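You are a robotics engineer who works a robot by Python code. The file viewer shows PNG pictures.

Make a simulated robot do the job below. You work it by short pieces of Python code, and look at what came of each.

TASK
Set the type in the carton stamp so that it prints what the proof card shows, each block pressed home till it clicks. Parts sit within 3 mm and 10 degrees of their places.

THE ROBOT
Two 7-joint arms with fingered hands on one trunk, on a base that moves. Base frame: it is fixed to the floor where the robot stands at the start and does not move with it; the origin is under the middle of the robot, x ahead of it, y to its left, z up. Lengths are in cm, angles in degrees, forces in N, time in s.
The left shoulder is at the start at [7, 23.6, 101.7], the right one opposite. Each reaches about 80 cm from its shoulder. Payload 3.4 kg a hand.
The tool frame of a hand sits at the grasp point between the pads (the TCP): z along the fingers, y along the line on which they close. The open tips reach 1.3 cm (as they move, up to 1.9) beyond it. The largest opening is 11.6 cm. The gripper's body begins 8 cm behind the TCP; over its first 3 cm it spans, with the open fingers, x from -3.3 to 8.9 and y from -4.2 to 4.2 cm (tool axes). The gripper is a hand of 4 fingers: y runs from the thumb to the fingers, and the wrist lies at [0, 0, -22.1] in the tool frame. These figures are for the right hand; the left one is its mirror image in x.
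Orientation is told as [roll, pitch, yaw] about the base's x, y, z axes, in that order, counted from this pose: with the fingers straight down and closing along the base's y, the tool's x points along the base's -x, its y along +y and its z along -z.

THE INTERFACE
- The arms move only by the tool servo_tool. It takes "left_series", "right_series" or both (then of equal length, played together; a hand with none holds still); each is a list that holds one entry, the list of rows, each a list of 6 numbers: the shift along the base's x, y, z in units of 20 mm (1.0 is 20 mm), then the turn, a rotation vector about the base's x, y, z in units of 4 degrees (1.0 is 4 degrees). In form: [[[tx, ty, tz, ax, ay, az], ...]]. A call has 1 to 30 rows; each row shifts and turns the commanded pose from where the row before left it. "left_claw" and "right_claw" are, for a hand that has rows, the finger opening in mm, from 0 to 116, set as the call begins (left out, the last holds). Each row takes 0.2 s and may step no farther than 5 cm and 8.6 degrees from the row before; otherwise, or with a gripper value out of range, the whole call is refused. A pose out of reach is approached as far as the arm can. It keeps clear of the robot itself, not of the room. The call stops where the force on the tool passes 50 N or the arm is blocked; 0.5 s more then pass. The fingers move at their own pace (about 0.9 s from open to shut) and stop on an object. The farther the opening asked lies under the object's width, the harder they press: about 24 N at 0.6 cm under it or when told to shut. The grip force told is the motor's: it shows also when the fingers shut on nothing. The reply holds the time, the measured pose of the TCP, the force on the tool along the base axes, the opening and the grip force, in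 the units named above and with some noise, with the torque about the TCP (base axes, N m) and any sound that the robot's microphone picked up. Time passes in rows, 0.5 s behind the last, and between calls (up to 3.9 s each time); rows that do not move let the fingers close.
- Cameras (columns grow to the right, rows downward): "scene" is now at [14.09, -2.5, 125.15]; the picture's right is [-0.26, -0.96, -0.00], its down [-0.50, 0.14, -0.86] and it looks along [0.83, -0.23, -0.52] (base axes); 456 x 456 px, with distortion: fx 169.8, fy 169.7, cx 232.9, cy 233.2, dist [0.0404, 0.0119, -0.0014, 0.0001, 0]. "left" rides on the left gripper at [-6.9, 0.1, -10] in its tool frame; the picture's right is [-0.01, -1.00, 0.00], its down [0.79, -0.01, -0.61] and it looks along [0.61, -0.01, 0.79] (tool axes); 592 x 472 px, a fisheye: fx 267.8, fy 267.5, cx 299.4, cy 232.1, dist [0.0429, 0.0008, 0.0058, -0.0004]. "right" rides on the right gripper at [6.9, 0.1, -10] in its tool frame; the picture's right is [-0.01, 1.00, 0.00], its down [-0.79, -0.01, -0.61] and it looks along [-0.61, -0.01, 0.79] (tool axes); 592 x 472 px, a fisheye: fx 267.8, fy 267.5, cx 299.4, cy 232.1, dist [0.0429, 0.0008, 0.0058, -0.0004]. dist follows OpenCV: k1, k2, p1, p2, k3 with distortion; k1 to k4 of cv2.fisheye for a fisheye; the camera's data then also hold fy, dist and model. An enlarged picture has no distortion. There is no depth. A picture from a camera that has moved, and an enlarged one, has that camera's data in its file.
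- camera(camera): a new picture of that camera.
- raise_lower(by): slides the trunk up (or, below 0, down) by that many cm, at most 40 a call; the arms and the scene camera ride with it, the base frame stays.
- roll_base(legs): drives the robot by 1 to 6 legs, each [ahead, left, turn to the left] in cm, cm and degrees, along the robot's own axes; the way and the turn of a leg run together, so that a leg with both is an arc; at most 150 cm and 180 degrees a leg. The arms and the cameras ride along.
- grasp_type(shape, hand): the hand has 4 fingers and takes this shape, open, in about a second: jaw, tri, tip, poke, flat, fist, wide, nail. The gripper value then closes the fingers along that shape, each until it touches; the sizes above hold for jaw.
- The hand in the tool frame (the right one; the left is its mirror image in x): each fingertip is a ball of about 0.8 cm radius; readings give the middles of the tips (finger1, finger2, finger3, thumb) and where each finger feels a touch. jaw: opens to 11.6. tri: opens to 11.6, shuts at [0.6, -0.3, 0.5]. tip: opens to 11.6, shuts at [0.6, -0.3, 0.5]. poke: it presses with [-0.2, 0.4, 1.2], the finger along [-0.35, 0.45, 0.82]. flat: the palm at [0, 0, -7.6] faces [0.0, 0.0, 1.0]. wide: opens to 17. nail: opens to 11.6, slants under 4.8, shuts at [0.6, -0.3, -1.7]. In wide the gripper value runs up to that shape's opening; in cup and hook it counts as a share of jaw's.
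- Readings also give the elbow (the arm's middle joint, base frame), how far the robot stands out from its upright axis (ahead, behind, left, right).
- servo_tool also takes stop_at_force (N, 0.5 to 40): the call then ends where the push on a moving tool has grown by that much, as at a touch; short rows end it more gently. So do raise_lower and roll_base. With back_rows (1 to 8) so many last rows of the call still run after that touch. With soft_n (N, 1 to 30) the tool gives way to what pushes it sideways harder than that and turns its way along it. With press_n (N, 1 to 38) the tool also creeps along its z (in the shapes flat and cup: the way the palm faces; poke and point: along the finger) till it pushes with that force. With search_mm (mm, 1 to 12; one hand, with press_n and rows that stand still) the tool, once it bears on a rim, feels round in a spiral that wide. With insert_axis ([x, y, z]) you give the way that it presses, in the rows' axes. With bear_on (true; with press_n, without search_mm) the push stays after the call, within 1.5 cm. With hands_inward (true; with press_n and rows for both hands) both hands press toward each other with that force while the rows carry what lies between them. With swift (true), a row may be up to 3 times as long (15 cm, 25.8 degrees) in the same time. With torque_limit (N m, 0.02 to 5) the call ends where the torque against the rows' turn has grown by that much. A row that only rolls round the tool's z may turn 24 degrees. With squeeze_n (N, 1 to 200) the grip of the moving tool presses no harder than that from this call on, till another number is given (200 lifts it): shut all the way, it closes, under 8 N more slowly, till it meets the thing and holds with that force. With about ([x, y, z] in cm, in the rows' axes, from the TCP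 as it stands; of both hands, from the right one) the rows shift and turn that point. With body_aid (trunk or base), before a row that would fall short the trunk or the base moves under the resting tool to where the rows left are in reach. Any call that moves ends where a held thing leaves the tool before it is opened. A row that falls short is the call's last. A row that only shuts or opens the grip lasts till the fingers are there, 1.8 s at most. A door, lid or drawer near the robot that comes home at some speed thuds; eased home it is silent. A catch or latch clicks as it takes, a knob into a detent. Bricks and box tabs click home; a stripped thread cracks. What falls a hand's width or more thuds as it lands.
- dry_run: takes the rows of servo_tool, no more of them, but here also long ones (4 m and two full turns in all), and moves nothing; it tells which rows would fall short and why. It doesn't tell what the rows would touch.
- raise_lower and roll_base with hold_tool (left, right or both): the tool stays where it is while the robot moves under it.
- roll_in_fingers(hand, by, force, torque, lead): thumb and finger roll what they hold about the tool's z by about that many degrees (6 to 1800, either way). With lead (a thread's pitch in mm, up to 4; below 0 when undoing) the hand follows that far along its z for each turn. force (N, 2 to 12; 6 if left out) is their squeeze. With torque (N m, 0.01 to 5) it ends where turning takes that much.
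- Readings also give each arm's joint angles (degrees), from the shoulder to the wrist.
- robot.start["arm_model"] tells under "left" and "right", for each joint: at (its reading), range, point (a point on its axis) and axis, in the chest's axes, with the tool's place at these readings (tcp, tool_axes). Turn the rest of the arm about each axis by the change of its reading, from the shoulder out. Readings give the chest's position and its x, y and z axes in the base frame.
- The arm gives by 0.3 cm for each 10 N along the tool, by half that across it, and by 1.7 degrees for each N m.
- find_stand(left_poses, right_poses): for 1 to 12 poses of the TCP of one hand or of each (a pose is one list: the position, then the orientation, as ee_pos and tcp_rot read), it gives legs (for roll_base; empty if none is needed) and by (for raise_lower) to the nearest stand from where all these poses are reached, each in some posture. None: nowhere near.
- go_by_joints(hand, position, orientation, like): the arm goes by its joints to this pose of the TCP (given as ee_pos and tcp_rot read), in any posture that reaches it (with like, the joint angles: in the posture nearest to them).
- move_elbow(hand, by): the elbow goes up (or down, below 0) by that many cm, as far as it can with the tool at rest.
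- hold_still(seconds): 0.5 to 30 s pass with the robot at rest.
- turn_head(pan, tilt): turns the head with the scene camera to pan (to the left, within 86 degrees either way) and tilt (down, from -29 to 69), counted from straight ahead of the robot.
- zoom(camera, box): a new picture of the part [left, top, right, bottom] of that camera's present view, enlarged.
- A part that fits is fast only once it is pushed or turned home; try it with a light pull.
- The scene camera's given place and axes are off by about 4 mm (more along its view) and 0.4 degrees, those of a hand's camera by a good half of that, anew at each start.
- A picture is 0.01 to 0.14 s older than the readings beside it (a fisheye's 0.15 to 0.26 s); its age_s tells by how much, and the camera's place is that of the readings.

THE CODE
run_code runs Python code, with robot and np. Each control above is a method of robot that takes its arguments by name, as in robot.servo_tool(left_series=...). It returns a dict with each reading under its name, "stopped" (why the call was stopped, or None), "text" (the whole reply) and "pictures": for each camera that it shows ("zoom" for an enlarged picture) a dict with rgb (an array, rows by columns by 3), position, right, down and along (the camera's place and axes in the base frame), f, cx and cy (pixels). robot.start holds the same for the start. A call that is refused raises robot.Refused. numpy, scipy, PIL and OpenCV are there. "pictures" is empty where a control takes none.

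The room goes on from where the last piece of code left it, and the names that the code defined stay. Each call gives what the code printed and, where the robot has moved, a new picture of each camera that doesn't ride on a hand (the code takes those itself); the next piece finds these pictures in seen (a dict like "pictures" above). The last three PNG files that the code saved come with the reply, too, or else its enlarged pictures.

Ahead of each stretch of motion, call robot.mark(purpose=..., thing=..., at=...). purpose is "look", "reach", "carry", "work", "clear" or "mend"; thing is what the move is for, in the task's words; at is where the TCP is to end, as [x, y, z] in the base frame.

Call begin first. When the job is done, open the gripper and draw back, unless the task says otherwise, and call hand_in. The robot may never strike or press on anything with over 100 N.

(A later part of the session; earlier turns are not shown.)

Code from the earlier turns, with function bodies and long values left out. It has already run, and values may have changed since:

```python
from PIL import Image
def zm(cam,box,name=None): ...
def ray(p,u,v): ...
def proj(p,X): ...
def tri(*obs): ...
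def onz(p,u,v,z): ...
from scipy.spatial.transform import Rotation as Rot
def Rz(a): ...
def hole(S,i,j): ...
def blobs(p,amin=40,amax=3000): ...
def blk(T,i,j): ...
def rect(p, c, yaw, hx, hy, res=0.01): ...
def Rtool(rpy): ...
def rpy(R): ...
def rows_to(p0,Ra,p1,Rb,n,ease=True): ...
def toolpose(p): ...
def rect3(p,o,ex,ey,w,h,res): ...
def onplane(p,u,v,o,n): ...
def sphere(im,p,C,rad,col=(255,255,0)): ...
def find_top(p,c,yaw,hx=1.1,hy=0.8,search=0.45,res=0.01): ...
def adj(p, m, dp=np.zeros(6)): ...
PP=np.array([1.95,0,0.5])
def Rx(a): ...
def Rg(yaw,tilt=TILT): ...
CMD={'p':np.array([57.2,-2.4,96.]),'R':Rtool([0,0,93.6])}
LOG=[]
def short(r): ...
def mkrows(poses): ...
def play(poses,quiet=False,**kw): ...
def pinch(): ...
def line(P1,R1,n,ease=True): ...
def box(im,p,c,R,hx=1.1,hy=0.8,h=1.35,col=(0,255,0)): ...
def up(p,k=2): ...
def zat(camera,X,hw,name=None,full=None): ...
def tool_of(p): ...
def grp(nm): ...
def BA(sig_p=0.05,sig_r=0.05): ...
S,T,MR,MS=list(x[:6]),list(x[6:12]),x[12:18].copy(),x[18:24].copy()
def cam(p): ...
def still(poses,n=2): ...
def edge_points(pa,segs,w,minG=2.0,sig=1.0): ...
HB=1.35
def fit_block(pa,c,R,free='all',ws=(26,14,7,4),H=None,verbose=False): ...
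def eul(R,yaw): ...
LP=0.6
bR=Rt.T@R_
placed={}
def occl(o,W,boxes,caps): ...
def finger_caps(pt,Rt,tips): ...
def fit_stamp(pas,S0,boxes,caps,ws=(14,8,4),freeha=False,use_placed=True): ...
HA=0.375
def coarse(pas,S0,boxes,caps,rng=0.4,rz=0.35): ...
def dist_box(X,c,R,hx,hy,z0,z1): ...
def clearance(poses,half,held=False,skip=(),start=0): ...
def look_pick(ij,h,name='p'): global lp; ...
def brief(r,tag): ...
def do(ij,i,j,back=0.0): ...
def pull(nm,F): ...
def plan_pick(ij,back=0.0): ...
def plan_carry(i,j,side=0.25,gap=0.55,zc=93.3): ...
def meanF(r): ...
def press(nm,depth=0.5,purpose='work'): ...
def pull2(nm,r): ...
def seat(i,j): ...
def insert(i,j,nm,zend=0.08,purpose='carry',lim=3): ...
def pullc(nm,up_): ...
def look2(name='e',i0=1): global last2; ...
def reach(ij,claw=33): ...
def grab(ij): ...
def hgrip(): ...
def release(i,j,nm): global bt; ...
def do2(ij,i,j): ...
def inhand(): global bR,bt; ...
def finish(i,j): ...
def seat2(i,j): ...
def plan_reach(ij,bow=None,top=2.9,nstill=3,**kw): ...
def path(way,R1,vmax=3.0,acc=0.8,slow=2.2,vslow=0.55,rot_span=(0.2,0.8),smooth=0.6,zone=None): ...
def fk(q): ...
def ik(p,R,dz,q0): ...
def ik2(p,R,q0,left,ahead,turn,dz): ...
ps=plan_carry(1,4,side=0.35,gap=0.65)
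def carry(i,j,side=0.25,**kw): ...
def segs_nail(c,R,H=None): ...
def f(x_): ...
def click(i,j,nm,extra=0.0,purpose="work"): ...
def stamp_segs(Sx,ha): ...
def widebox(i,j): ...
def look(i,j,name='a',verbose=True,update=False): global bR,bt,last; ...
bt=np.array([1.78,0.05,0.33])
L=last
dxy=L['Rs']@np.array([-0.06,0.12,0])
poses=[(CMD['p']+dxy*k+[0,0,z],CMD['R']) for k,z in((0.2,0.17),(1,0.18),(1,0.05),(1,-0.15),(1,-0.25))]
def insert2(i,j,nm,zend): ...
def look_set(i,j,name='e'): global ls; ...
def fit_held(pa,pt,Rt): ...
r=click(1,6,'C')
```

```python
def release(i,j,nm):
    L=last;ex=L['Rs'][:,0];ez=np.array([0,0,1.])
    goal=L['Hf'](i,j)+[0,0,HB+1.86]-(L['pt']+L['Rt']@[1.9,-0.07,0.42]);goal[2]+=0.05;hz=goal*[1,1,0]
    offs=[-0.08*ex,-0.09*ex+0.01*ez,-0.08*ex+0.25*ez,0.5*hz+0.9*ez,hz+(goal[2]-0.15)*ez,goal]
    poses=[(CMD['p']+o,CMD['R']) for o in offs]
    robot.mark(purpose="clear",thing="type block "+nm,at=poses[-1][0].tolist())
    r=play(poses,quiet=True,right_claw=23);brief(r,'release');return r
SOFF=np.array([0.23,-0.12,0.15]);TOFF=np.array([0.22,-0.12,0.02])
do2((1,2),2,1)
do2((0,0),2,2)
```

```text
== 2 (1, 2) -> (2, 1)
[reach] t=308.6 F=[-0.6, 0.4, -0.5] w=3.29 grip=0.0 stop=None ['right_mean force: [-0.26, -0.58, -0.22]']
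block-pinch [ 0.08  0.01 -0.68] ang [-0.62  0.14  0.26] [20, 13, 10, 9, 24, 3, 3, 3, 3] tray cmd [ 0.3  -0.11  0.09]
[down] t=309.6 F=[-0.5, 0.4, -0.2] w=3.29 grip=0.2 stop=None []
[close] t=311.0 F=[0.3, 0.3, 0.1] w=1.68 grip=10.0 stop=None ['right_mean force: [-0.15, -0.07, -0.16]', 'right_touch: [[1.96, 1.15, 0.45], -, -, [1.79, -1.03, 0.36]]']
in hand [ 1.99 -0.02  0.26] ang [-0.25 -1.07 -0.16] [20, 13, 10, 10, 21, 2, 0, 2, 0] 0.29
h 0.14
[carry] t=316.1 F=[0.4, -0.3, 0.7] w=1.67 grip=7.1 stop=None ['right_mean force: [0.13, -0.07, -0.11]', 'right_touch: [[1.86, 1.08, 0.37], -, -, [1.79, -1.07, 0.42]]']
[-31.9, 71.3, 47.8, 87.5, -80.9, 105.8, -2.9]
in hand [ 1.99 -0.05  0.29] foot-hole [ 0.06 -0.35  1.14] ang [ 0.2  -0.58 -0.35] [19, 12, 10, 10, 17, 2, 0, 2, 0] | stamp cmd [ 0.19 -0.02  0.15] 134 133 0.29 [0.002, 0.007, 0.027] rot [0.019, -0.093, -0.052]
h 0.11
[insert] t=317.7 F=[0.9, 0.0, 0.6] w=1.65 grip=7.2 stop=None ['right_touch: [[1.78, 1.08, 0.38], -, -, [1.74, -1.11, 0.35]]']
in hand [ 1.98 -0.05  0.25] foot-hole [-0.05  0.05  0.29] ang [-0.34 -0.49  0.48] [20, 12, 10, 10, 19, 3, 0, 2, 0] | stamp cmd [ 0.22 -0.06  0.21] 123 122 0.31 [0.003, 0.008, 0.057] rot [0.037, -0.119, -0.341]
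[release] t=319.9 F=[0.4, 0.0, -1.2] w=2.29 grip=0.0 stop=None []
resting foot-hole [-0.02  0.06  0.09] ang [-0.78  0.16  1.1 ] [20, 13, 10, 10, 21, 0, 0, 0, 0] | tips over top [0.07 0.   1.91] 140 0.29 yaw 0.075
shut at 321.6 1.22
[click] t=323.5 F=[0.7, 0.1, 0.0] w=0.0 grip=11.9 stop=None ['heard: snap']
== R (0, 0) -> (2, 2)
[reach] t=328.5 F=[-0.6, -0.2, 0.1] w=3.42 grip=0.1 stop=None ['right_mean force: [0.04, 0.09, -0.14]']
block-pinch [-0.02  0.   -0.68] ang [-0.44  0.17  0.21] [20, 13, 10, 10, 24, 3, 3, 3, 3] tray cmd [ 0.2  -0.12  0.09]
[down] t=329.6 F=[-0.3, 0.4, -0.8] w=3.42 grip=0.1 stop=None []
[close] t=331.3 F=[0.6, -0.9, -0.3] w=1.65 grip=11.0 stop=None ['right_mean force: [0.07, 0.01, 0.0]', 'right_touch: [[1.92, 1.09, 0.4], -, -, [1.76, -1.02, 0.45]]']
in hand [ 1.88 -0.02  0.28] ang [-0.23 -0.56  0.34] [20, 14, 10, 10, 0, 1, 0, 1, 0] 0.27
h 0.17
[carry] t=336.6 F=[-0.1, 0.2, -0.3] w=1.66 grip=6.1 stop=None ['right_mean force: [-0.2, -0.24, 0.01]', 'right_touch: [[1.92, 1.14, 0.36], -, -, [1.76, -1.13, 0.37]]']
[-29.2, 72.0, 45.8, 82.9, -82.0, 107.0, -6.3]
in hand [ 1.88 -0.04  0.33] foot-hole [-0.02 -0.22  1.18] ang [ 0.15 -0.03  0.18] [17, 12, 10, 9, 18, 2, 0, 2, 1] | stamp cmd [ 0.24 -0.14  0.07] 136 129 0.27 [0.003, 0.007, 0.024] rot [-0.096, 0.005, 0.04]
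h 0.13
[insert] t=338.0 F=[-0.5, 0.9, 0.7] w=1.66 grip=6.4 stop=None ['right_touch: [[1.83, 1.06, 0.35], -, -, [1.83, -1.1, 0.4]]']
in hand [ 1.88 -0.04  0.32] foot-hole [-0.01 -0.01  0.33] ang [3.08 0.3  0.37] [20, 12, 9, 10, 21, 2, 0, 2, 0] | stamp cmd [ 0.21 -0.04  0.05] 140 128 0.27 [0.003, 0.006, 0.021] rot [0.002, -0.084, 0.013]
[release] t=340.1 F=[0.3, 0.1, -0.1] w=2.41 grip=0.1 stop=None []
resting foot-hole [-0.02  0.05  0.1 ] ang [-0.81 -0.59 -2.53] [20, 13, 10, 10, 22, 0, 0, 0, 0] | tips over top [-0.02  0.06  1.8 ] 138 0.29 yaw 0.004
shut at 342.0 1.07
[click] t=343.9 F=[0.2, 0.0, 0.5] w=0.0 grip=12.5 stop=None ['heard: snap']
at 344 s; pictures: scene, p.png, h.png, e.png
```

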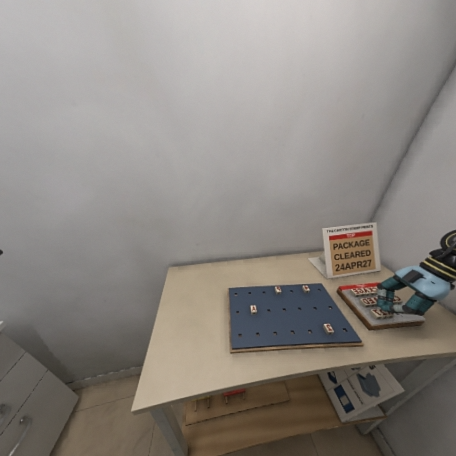

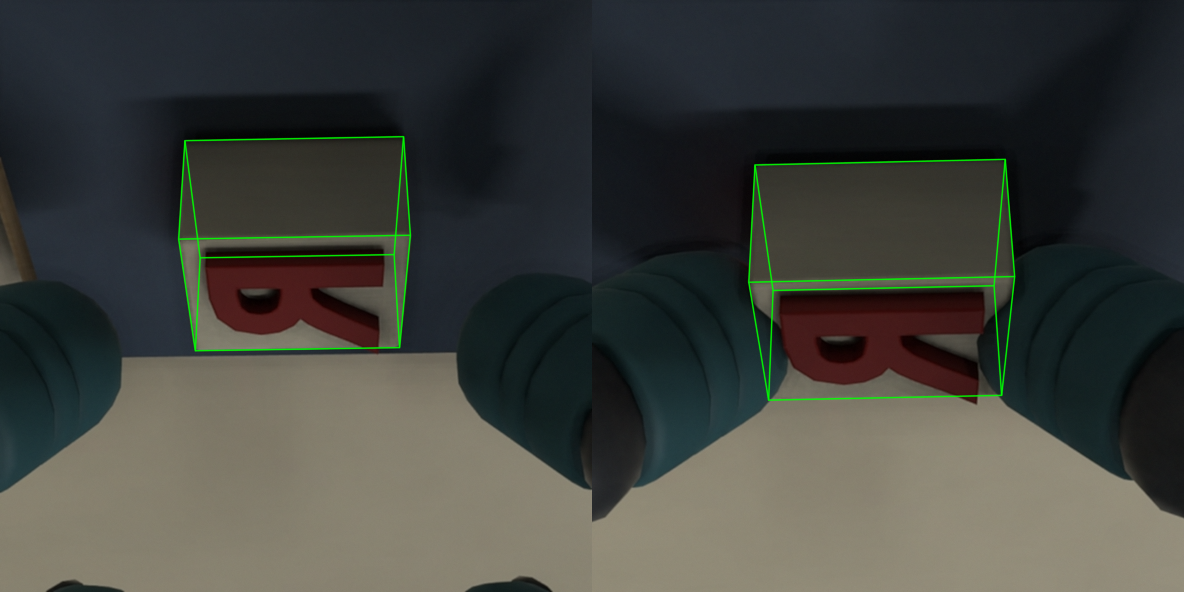

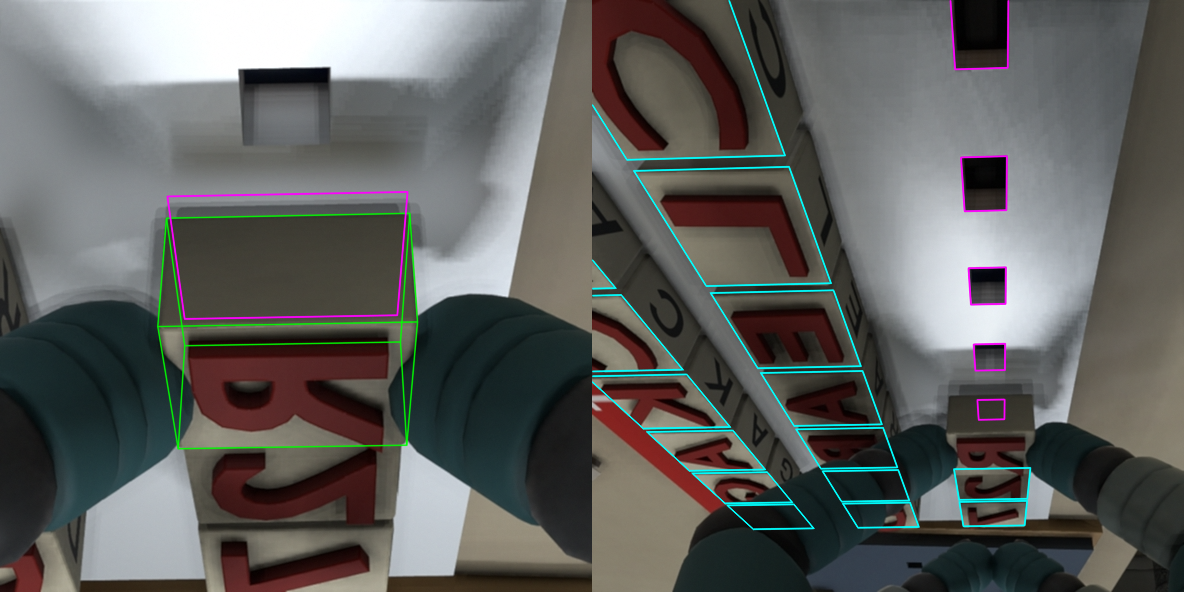

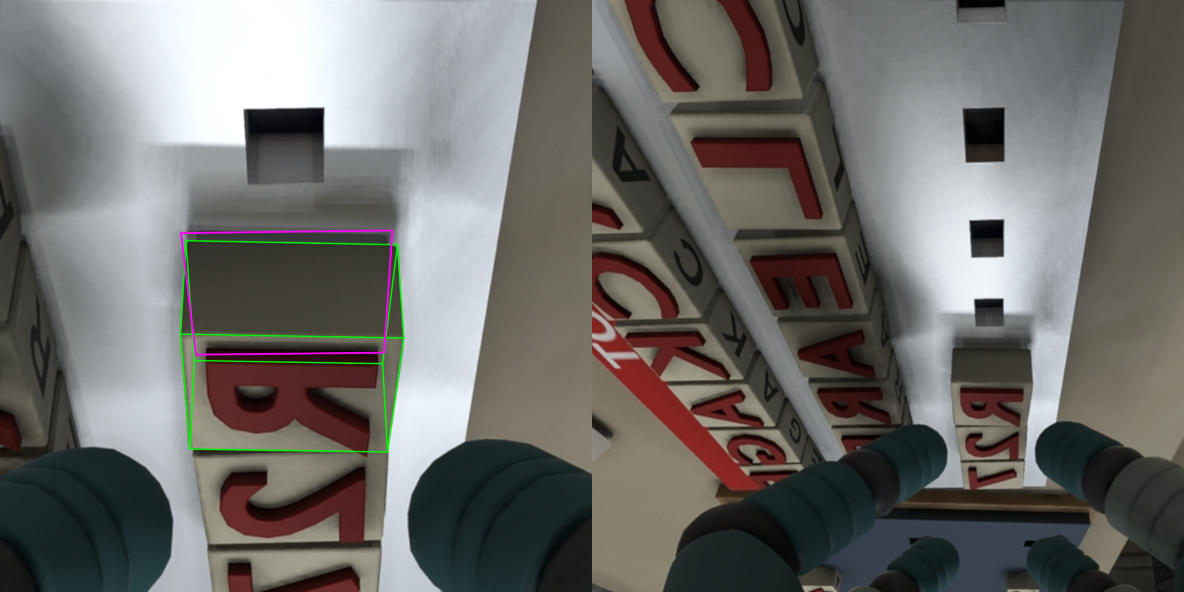

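```python
SOFF=np.array([0.22,-0.08,0.12]);TOFF=np.array([0.24,-0.12,0.06])
do2((0,3),2,3)
do2((1,1),2,4)
```

```text
== P (0, 3) -> (2, 3)
[reach] t=348.2 F=[0.3, 0.1, 0.8] w=3.42 grip=0.0 stop=None ['right_mean force: [0.1, -0.12, 0.14]']
block-pinch [-0.02 -0.   -0.7 ] ang [-0.61 -0.02  0.3 ] [20, 12, 10, 10, 24, 3, 3, 3, 3] tray cmd [ 0.23 -0.13  0.11]
[down] t=349.2 F=[0.2, -0.2, 1.5] w=3.42 grip=0.0 stop=None []
[close] t=350.9 F=[-0.6, 0.4, 0.4] w=1.81 grip=12.7 stop=None ['right_mean force: [-0.01, -0.07, 0.09]', 'right_touch: [[1.82, 1.09, 0.46], -, -, [1.79, -1.0, 0.37]]']
in hand [ 1.91 -0.01  0.39] ang [-0.33 -1.03 -0.22] [20, 13, 10, 10, 20, 1, 0, 0, 0] 0.38
h 0.06
[carry] t=355.4 F=[-0.4, 0.6, -0.3] w=1.71 grip=7.9 stop=None ['right_mean force: [0.11, 0.12, 0.05]', 'right_touch: [[1.89, 1.18, 0.41], -, -, [1.73, -1.06, 0.47]]']
[-26.7, 73.0, 43.9, 78.3, -82.9, 107.9, -9.9]
in hand [ 1.91 -0.02  0.45] foot-hole [ 0.02 -0.24  1.16] ang [ 0.15 -0.25  0.22] [20, 13, 10, 10, 18, 1, 0, 1, 0] | stamp cmd [ 0.19 -0.07  0.03] 146 138 0.28 [0.004, 0.009, 0.025] rot [-0.062, 0.002, 0.474]
h 0.0
[insert] t=356.8 F=[0.8, 0.3, 0.7] w=1.71 grip=7.9 stop=None ['right_touch: [[1.9, 1.15, 0.4], -, -, [1.79, -1.06, 0.45]]']
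in hand [ 1.92 -0.02  0.43] foot-hole [ 0.01 -0.01  0.46] ang [0.75 0.57 0.07] [13, 13, 10, 10, 22, 1, 0, 1, 0] | stamp cmd [ 0.15 -0.04 -0.09] 143 132 0.28 [0.003, 0.011, 0.047] rot [0.14, -0.275, -0.277]
[release] t=359.0 F=[-0.8, -0.1, 0.2] w=2.4 grip=0.2 stop=None []
resting foot-hole [-0.03  0.05  0.1 ] ang [-0.47  0.77  0.1 ] [13, 12, 10, 10, 23, 0, 0, 0, 0] | tips over top [-0.1   0.01  1.65] 140 0.25 yaw 0.194
shut at 360.6 1.03
[click] t=362.6 F=[-0.5, 0.6, -0.1] w=0.0 grip=11.9 stop=None ['heard: snap']
== A (1, 1) -> (2, 4)
[reach] t=367.4 F=[0.4, -0.2, 0.2] w=3.31 grip=0.0 stop=None ['right_mean force: [0.1, -0.36, 0.16]']
block-pinch [-0.02  0.01 -0.75] ang [-0.58  0.05  0.23] [20, 12, 10, 10, 21, 3, 3, 3, 3] tray cmd [ 0.22 -0.11  0.06]
[down] t=368.4 F=[0.4, -0.9, 0.2] w=3.31 grip=0.1 stop=None []
[close] t=369.8 F=[-1.0, 0.9, 0.0] w=1.63 grip=11.3 stop=None ['right_mean force: [-0.09, -0.09, 0.05]', 'right_touch: [[1.92, 1.17, 0.35], -, -, [1.84, -1.12, 0.44]]']
in hand [1.95 0.08 0.29] ang [-0.4  -1.49 -0.17] [20, 13, 10, 10, 18, 2, 0, 1, 0] 0.33
h 0.13
[carry] t=375.7 F=[0.1, 0.8, 0.3] w=1.66 grip=4.9 stop=None ['right_mean force: [-0.03, -0.07, -0.17]', 'right_touch: [[1.91, 1.17, 0.43], -, -, [1.76, -1.04, 0.5]]']
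[-25.6, 75.4, 42.1, 73.0, -82.3, 108.0, -13.6]
in hand [1.96 0.05 0.41] foot-hole [ 0.03 -0.29  1.04] ang [ 0.32 -0.18  0.24] [16, 9, 10, 10, 15, 2, 0, 3, 0] | stamp cmd [0.21 0.01 0.12] 163 154 0.27 [0.003, 0.006, 0.024] rot [0.027, -0.134, -0.12]
h 0.01
[insert] t=377.3 F=[0.9, -1.1, -0.1] w=1.61 grip=4.9 stop=None ['right_touch: [[1.86, 1.14, 0.5], -, -, [1.87, -1.0, 0.56]]']
in hand [1.96 0.05 0.41] foot-hole [-0.04  0.06  0.34] ang [-1.06 -0.14  0.85] [20, 12, 10, 10, 18, 3, 1, 2, 1] | stamp cmd [ 0.23 -0.08  0.07] 142 135 0.3 [0.003, 0.005, 0.027] rot [-0.013, -0.296, -0.101]
[release] t=379.6 F=[0.3, -0.3, -0.2] w=2.19 grip=0.0 stop=None []
resting foot-hole [-0.04  0.04  0.11] ang [-0.55  0.29  0.91] [20, 12, 10, 10, 23, 0, 0, 0, 0] | tips over top [-0.01 -0.06  1.86] 159 0.31 yaw 0.104
shut at 381.0 1.13
[click] t=383.0 F=[0.2, -0.5, -0.3] w=0.0 grip=12.0 stop=None ['heard: snap']
at 383 s; pictures: scene, p.png, h.png, e.png
```

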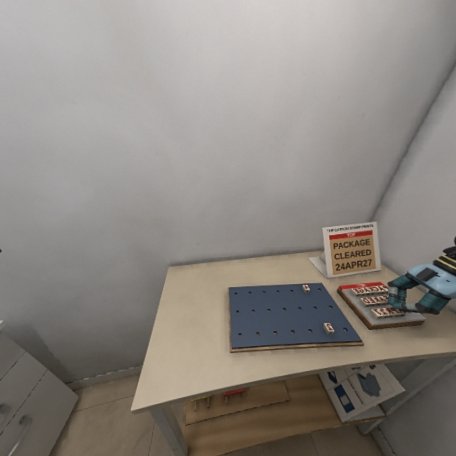

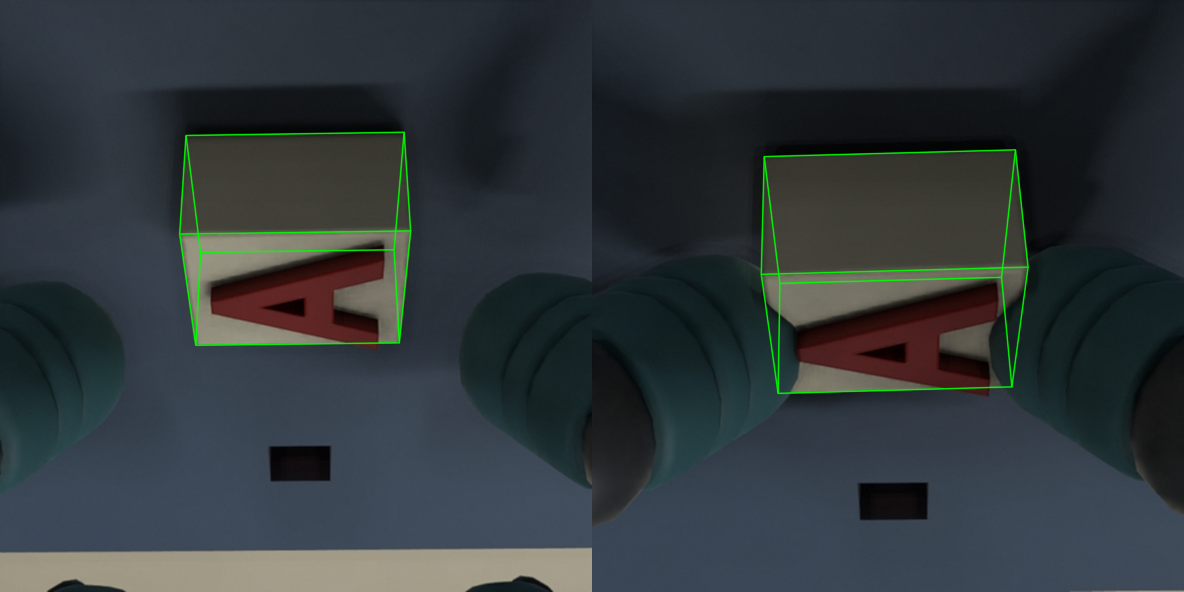

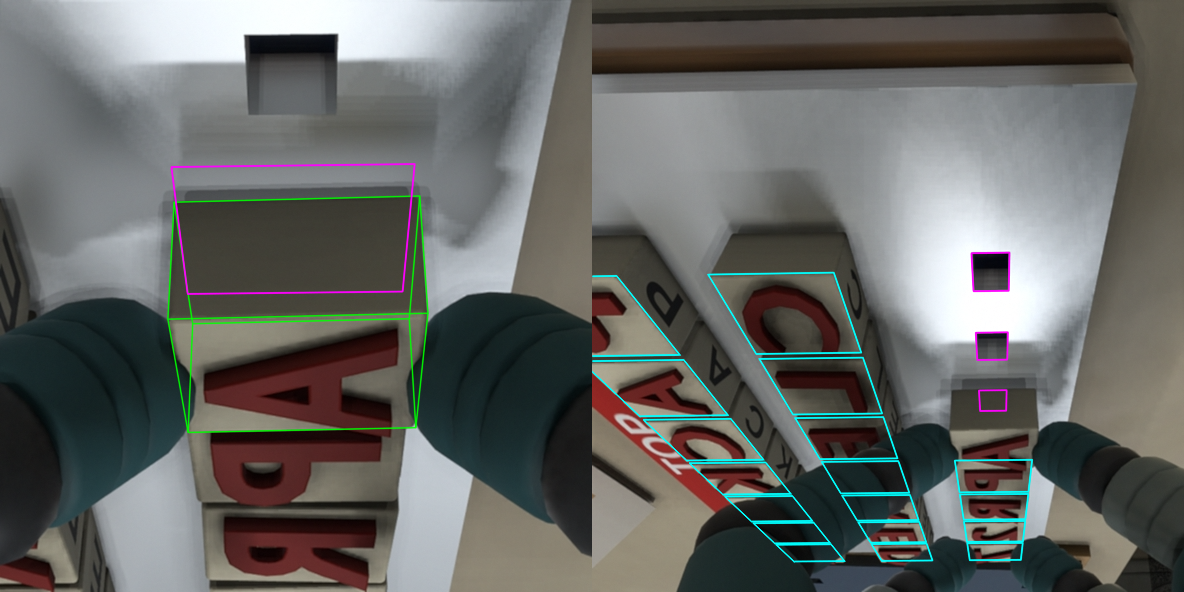

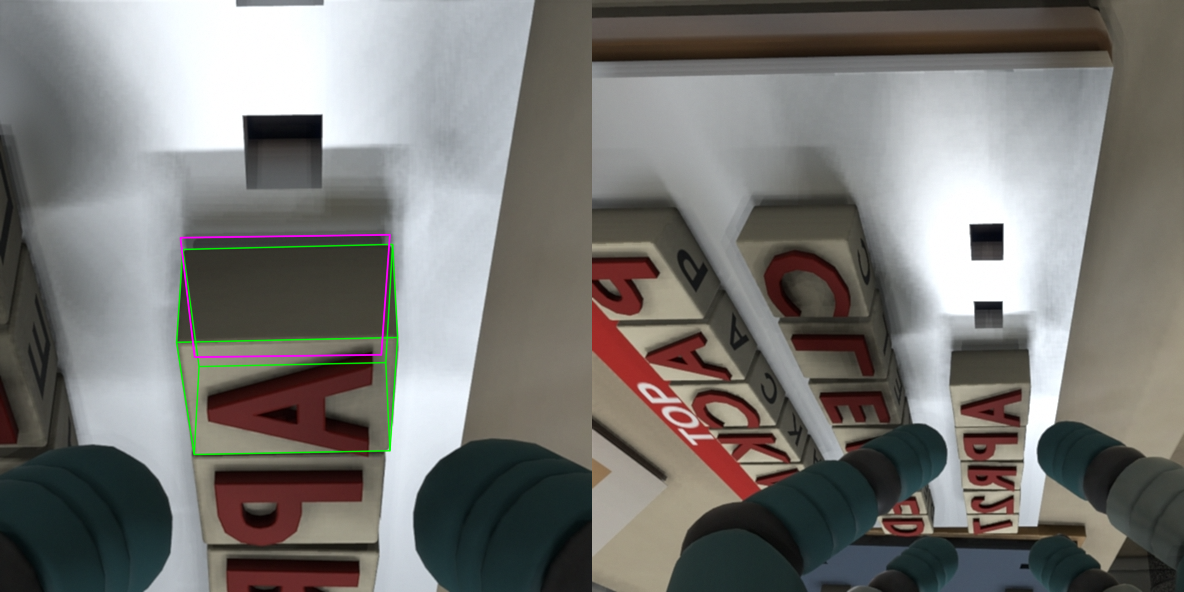

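```python
WANT=np.array([-0.02,0.03,0.21]);SOFF=np.array([0.21,-0.05,0.1])
do2((0,5),2,5)
```

```text
== 4 (0, 5) -> (2, 5)
[reach] t=386.8 F=[-0.4, -0.7, -1.1] w=3.35 grip=0.0 stop=None ['right_mean force: [-0.17, 0.23, -0.65]']
block-pinch [-0.06  0.08 -0.77] ang [-0.64  0.09  0.16] [20, 12, 10, 10, 22, 3, 3, 3, 3] tray cmd [ 0.18 -0.04 -0.02]
[down] t=387.8 F=[0.0, -0.3, 0.3] w=3.35 grip=0.2 stop=None []
[close] t=389.5 F=[1.0, 0.0, -0.3] w=1.69 grip=11.6 stop=None ['right_mean force: [-0.19, 0.22, 0.03]', 'right_touch: [[1.85, 1.14, 0.42], -, -, [1.81, -1.1, 0.38]]']
in hand [ 1.9  -0.05  0.12] ang [-0.02 -0.38  0.08] [20, 11, 10, 10, 22, 3, 0, 2, 0] 0.28
h 0.3
[carry] t=394.1 F=[-0.4, -0.4, -0.5] w=1.62 grip=7.9 stop=None ['right_mean force: [-0.23, 0.06, 0.05]', 'right_touch: [[1.94, 0.99, 0.5], -, -, [1.73, -1.25, 0.37]]']
[-24.0, 76.8, 39.7, 68.5, -82.4, 108.1, -16.9]
in hand [ 1.9  -0.07  0.15] foot-hole [-0.05 -0.17  0.99] ang [ 0.61 -0.62 -0.06] [15, 13, 10, 10, 19, 3, 0, 2, 1] | stamp cmd [ 0.29 -0.09  0.23] 144 134 0.27 [0.004, 0.01, 0.026] rot [0.044, -0.031, -0.07]
h 0.27
[insert] t=395.8 F=[0.4, 0.2, -0.9] w=1.57 grip=4.7 stop=None ['right_touch: [[1.98, 0.98, 0.55], -, -, [1.88, -1.23, 0.41]]']
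in hand [ 1.94 -0.09  0.17] foot-hole [-0.02  0.02  0.37] ang [ 0.14  0.65 -1.07] [20, 11, 10, 10, 22, 3, 0, 3, 0] | stamp cmd [ 0.27 -0.12  0.19] 130 119 0.23 [0.005, 0.009, 0.029] rot [0.113, -0.053, -0.063]
[release] t=397.8 F=[0.4, 0.6, 0.5] w=2.28 grip=0.2 stop=None []
resting foot-hole [-0.04  0.05  0.1 ] ang [-0.71  0.16  0.34] [20, 13, 10, 10, 22, 0, 0, 0, 0] | tips over top [ 0.11 -0.06  1.89] 143 0.3 yaw -0.044
shut at 399.5 1.08
[click] t=401.4 F=[0.5, 0.5, -0.7] w=0.0 grip=12.1 stop=None ['heard: snap']
at 401 s; pictures: scene, p.png, h.png, e.png
```

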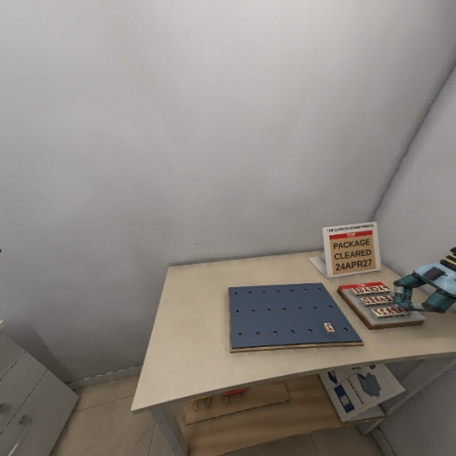

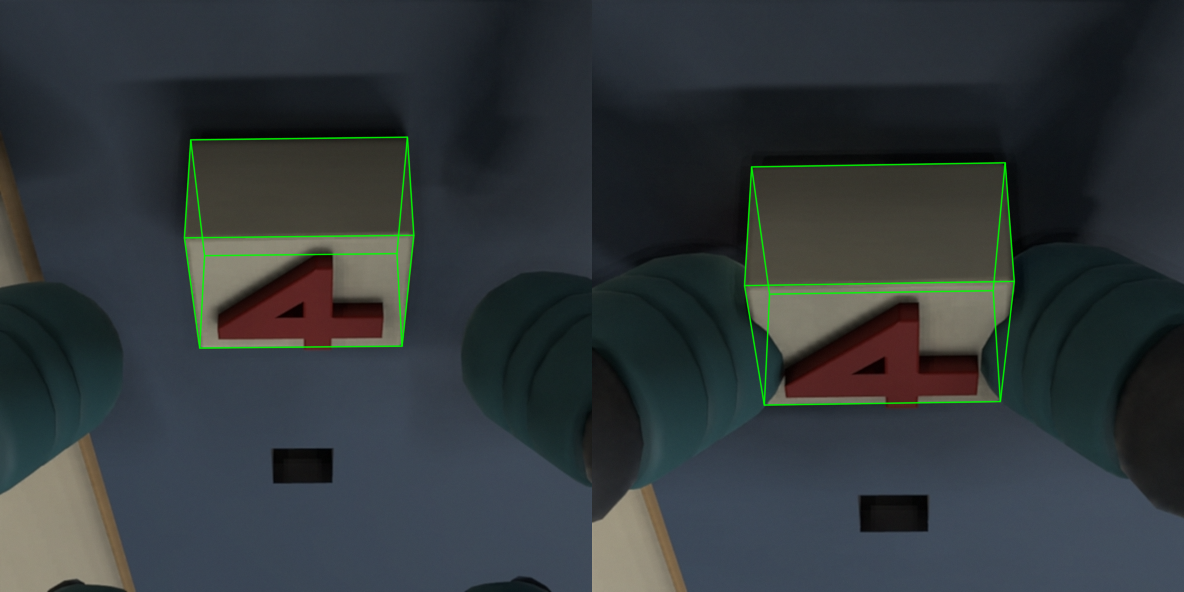

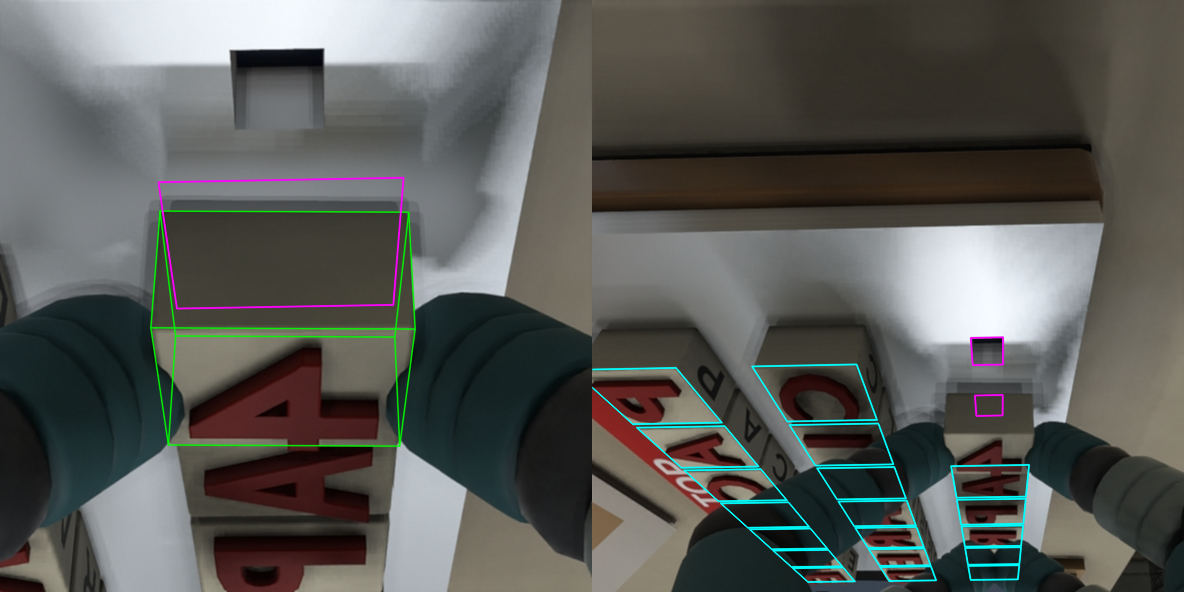

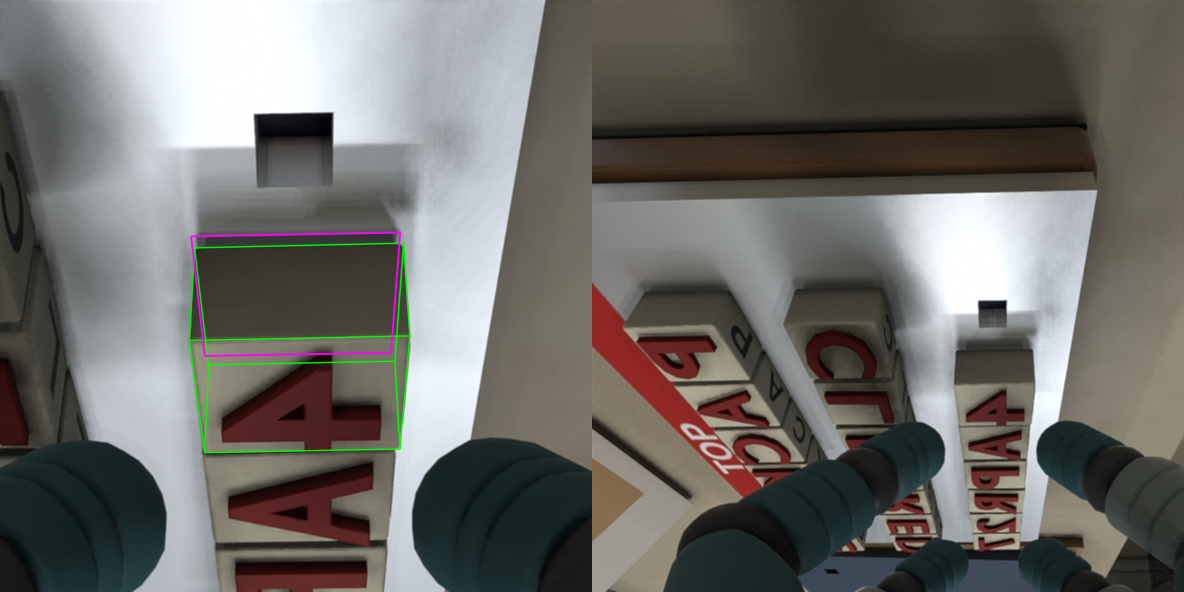

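```python
WANT=np.array([-0.02,0.02,0.17]);SOFF=np.array([0.25,-0.08,0.15])
reach((2,5));grab((2,5));carry(2,6);print('h',hgrip())
L=last;p=cam(zm('right',[270,110,330,170]));q=up(p,1.4);im=np.clip(q['rgb']*1.2,0,255).astype(np.uint8);box(im,q,L['Hf'](2,6),L['Rs'],HA,HA,0,(255,0,255));Image.fromarray(im).save('b.png')
```

```text
[reach] t=405.1 F=[-0.5, 0.4, -0.5] w=3.32 grip=0.1 stop=None ['right_mean force: [-0.44, 0.04, 0.09]']
block-pinch [ 0.01  0.07 -0.78] ang [-0.66  0.09  0.25] [20, 13, 10, 10, 23, 3, 3, 3, 3] tray cmd [ 0.24 -0.05  0.01]
[down] t=406.2 F=[-0.1, 1.4, 0.8] w=3.32 grip=0.1 stop=None []
[close] t=407.9 F=[-0.8, 0.1, 0.0] w=1.59 grip=8.7 stop=None ['right_mean force: [0.24, -0.07, 0.1]', 'right_touch: [[1.87, 1.08, 0.46], -, -, [1.88, -1.07, 0.32]]']
in hand [1.83 0.03 0.2 ] ang [-0.59 -0.85 -0.55] [20, 13, 10, 10, 23, 2, 1, 1, 1] 0.34
h 0.26
[carry] t=413.4 F=[0.2, 0.5, -0.4] w=1.52 grip=6.4 stop=None ['right_mean force: [-0.1, 0.16, -0.09]', 'right_touch: [[1.86, 1.13, 0.46], -, -, [1.89, -1.12, 0.56]]']
[-31.6, 82.5, 40.2, 61.6, -76.1, 104.8, -22.2]
in hand [1.83 0.02 0.3 ] foot-hole [-0.07 -0.19  1.08] ang [ 0.18 -0.   -0.46] [14, 12, 9, 10, 18, 2, 0, 2, 0] | stamp cmd [ 0.33 -0.1   0.12] 116 105 0.32 [0.008, 0.017, 0.045] rot [-0.075, -0.124, 0.03]
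h 0.16787507047902062
at 413 s; pictures: scene, p.png, h.png, b.png
```

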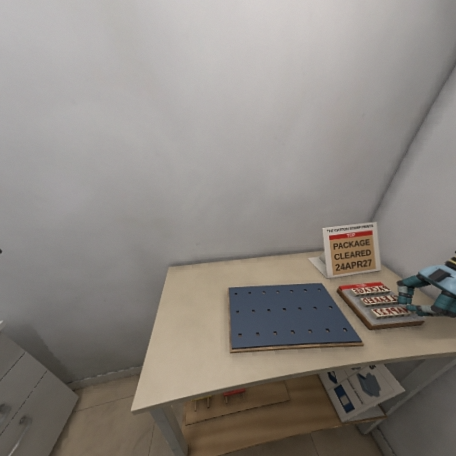

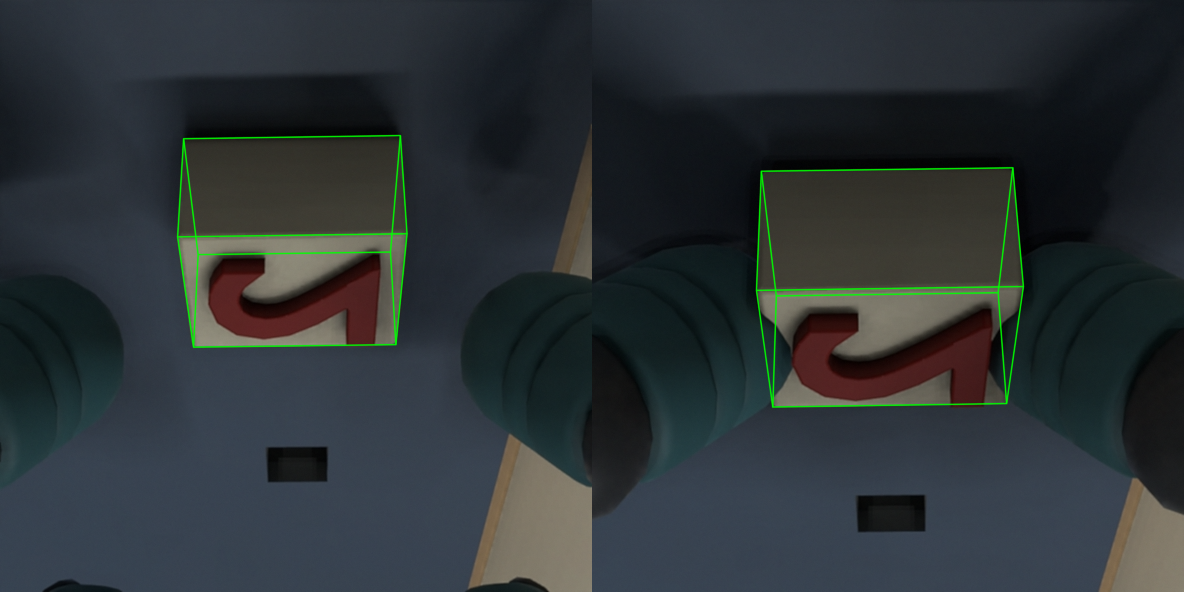

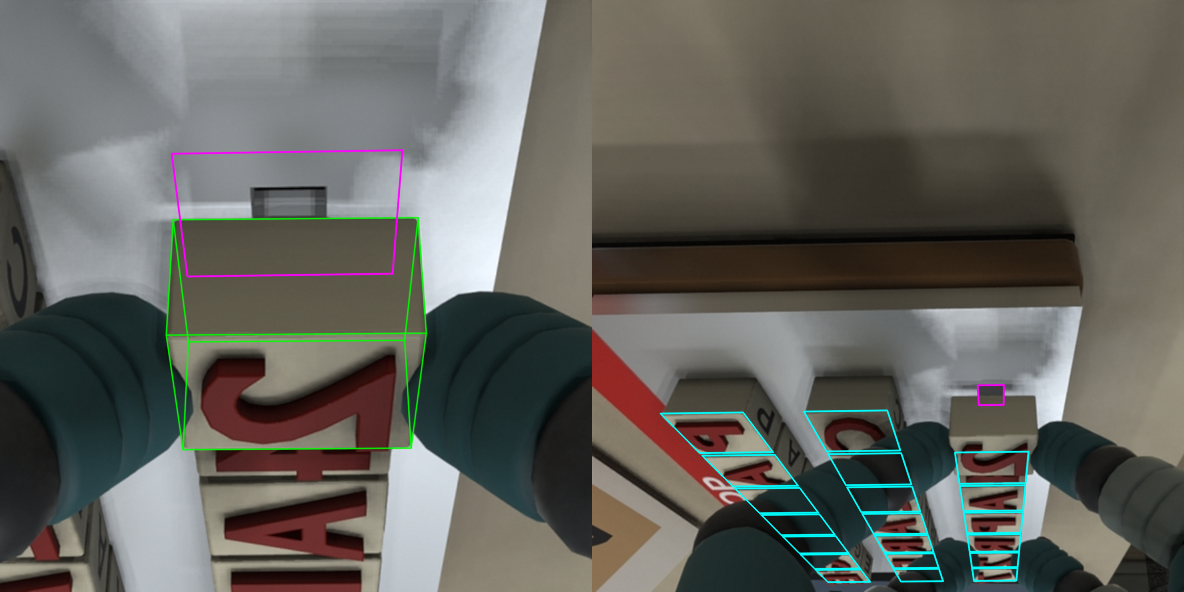

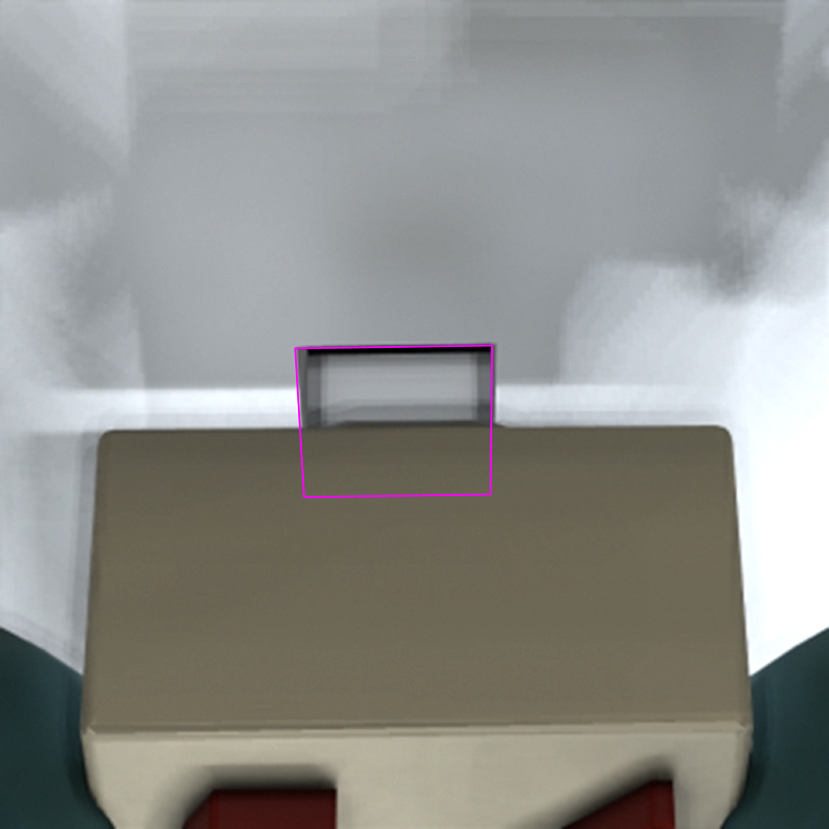

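```python
seat2(2,6)
```

```text
[insert] t=415.1 F=[0.3, -0.1, -0.5] w=1.66 grip=5.4 stop=None ['right_touch: [[1.95, 1.15, 0.52], -, -, [1.94, -1.13, 0.45]]']
in hand [ 1.83 -0.    0.31] foot-hole [-0.02  0.59  0.22] ang [ 0.12  0.28 -0.39] [20, 13, 10, 10, 20, 2, 0, 2, 0] | stamp cmd [ 0.43 -0.64  0.2 ] 82 82 0.11 [0.022, 0.044, 0.069] rot [-0.035, -0.052, 0.065]
Traceback (most recent call last):
  File "code87", line 1, in <module>
    seat2(2,6)
    ~~~~~^^^^^
  File "code61", line 12, in seat2
    finish(i,j)
    ~~~~~~^^^^^
  File "code61", line 3, in finish
    assert abs(last['e'][0])<0.1 and abs(last['e'][1])<0.14 and last['e'][2]<0.48 and np.abs(last['ang']).max()<4,'not in'
           ^^^^^^^^^^^^^^^^^^^^^^^^^^^^^^^^^^^^^^^^^^^^^^^^^^^^^^^^^^^^^^^^^^^^^^^^^^^^^^^^^^^^^^^^^^^^^^^^^^^^^^
AssertionError: not in
at 415 s; pictures: scene, h.png
```

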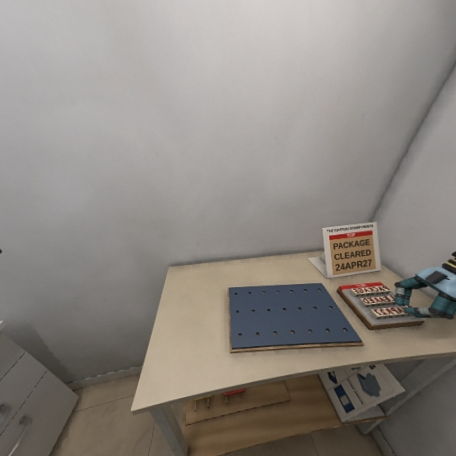

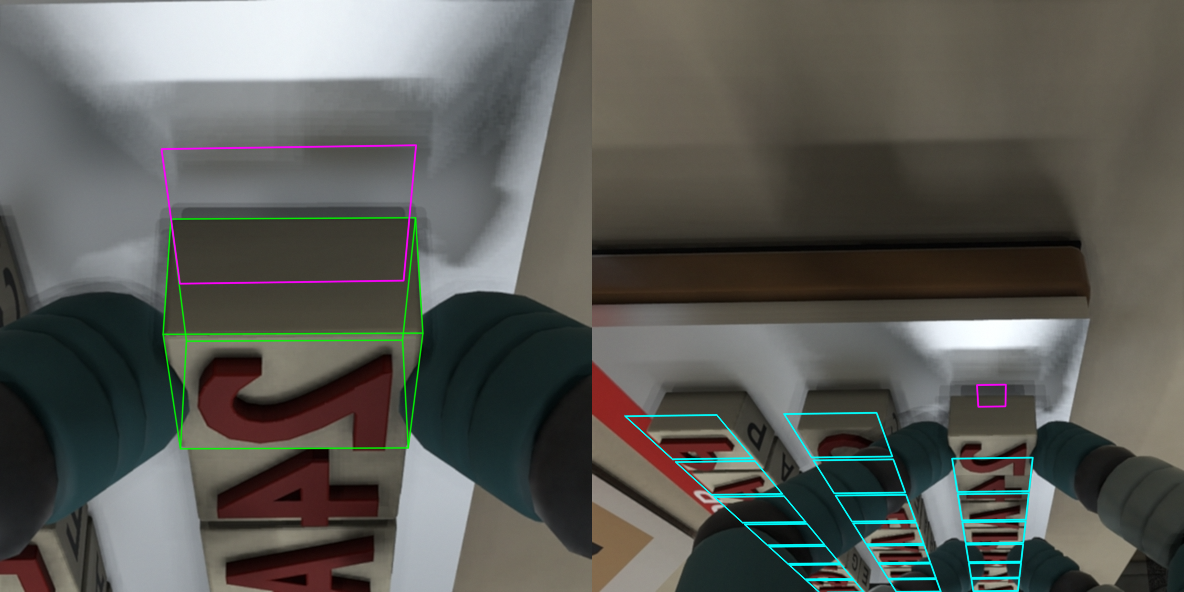

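```python
_coarse=coarse
def coarse(pas,S0,boxes,caps):
    pt,Rt=tool_of(robot.camera(camera='right')['pictures']['right'])
    S1=[*(np.array(S0[:3])+np.array([0.3,-0.1,0.1])-(CMD['p']-pt)),*S0[3:]]
    return _coarse(pas,S1,boxes,caps,0.15,0.14)
look(2,6,'h');
```

```text
in hand [ 1.83 -0.    0.31] foot-hole [0.   0.02 0.33] ang [ 0.1   0.36 -0.38] [20, 13, 10, 10, 20, 2, 0, 2, 0] | stamp cmd [ 0.32 -0.09  0.11] 95 89 0.21 [0.008, 0.015, 0.03] rot [-0.034, -0.028, -0.005]
at 415 s; pictures: h.png
```

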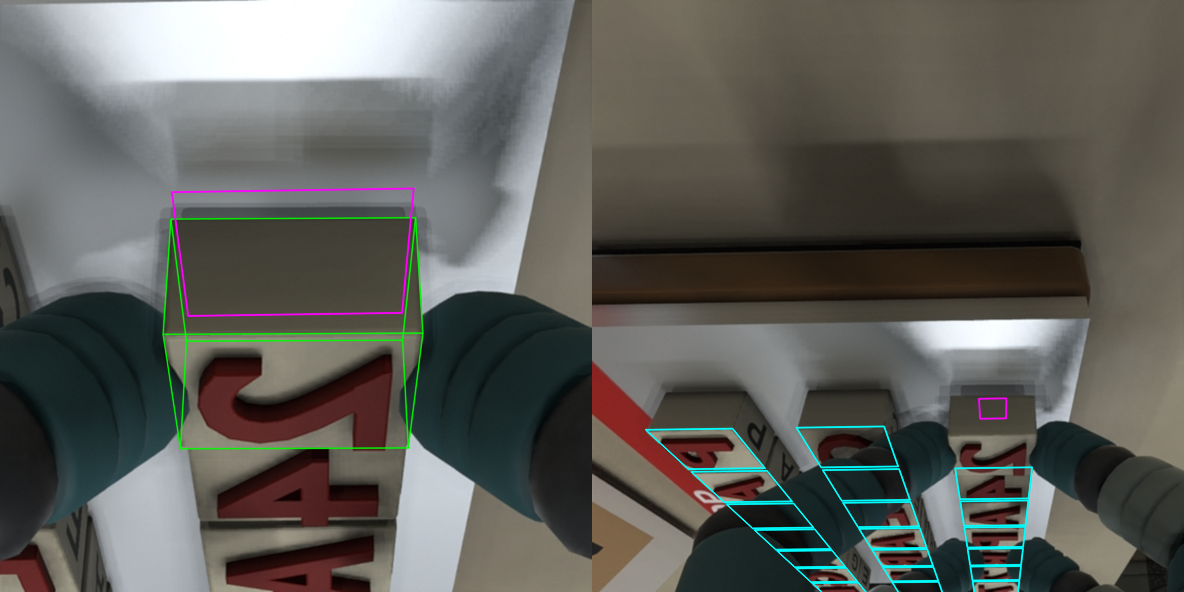

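```python
finish(2,6)
print([ (rr['time'],l) for _,rr in LOG for l in rr['text'].split('\n') if l.startswith('heard')])
```

```text
[release] t=417.1 F=[-0.1, 0.1, -1.1] w=2.32 grip=0.2 stop=None []
resting foot-hole [-0.04  0.05  0.1 ] ang [-0.54  0.13  0.28] [7, 9, 10, 10, 21, 0, 0, 0, 0] | tips over top [0.06 0.   1.8 ] 126 0.26 yaw 0.079
shut at 418.8 1.01
[click] t=420.9 F=[0.0, 0.1, 0.2] w=0.0 grip=12.0 stop=None ['heard: snap']
[(21.8, 'heard: snap'), (39.3, 'heard: snap'), (53.8, 'heard: snap'), (55.0, 'heard: pop'), (59.0, 'heard: snap'), (78.0, 'heard: snap'), (94.5, 'heard: snap'), (110.4, 'heard: snap'), (130.0, 'heard: snap'), (147.1, 'heard: snap'), (149.1, 'heard: pop'), (154.6, 'heard: snap'), (174.5, 'heard: snap'), (193.4, 'heard: snap'), (213.2, 'heard: snap'), (240.5, 'heard: snap'), (264.4, 'heard: snap'), (285.5, 'heard: snap'), (304.4, 'heard: snap'), (323.5, 'heard: snap'), (343.9, 'heard: snap'), (362.6, 'heard: snap'), (383.0, 'heard: snap'), (401.4, 'heard: snap'), (420.9, 'heard: snap')]
at 421 s; pictures: scene, e.png
```

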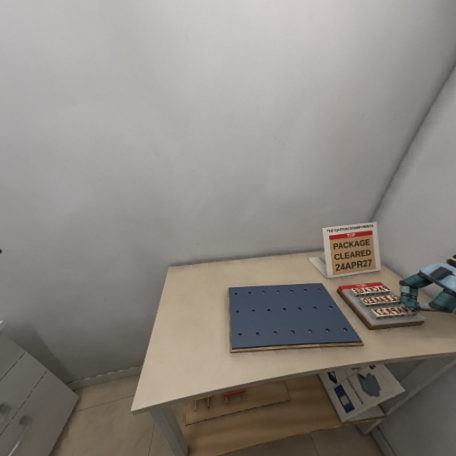

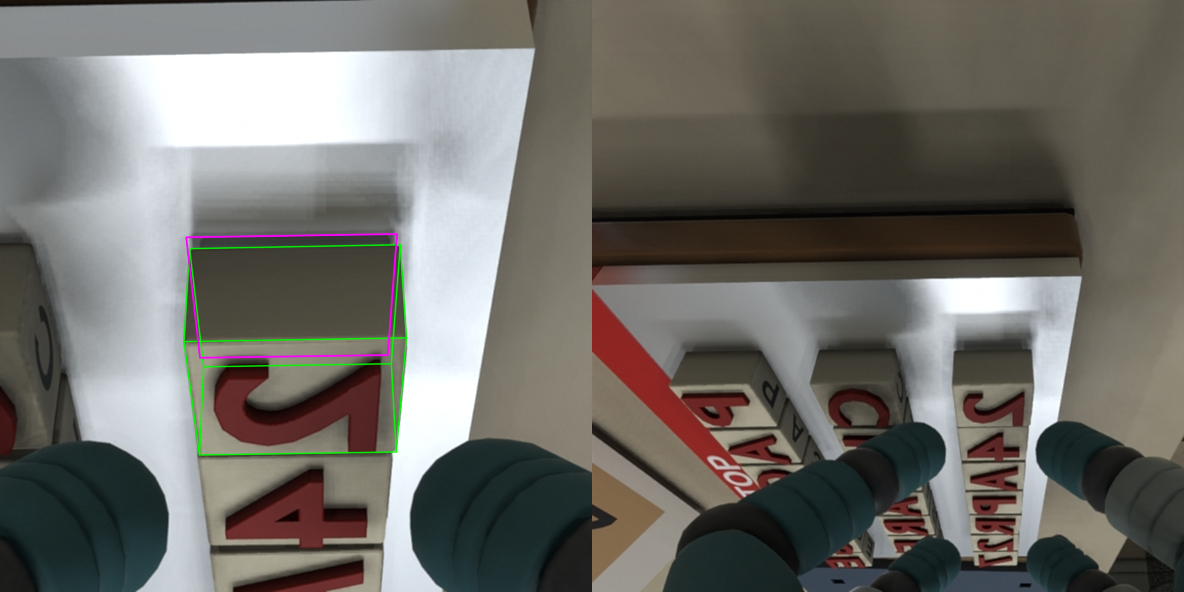

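```python
p0=pinch()
poses=still(path([p0+[0,0,5],[54,-32,103]],Rg(S[3],8),acc=1.3,slow=1.0,vslow=0.8,smooth=1.2,rot_span=(0.15,0.9)),3)
dr=robot.dry_run(right_series=[mkrows(poses)])['text'];print(dr,np.array([p+R@PP for p,R in poses[:4]])-p0);assert dr.startswith('every row')
robot.mark(purpose="clear",thing="carton stamp",at=poses[-1][0].tolist())
r=play(poses,right_claw=100)
pr=zat('right',np.array(S[:3])+[0,0,1],85,'f_r');ps=zat('scene',np.array(S[:3])+[0,0,1],38,'f_s')
Image.fromarray(up(pr,1.7)['rgb']).save('a.png');Image.fromarray(up(ps,2.2)['rgb']).save('b.png')
```

```text
right hand would fall short: row 8, 10 (row 8: joint 1, 6 at its end (1 is at the shoulder); short by 0.6 cm and 0.0 degrees; another posture of the arm reaches the last pose; with body_aid the robot looks for a place from which the rows are in reach)
right fingertips at the last pose, as now bent (base frame): [[53.3, -31.9, 103.0], [52.8, -28.2, 103.6], [53.8, -28.0, 103.6], [54.3, -31.8, 103.1]] [[-0.    0.    0.75]
 [-0.01  0.01  2.71]
 [-0.66  0.76  5.24]
 [-2.4   2.75  6.42]]
Traceback (most recent call last):
  File "code90", line 3, in <module>
    dr=robot.dry_run(right_series=[mkrows(poses)])['text'];print(dr,np.array([p+R@PP for p,R in poses[:4]])-p0);assert dr.startswith('every row')
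                                                                                                                       ~~~~~~~~~~~~~^^^^^^^^^^^^^
AssertionError
at 421 s; pictures: scene
```

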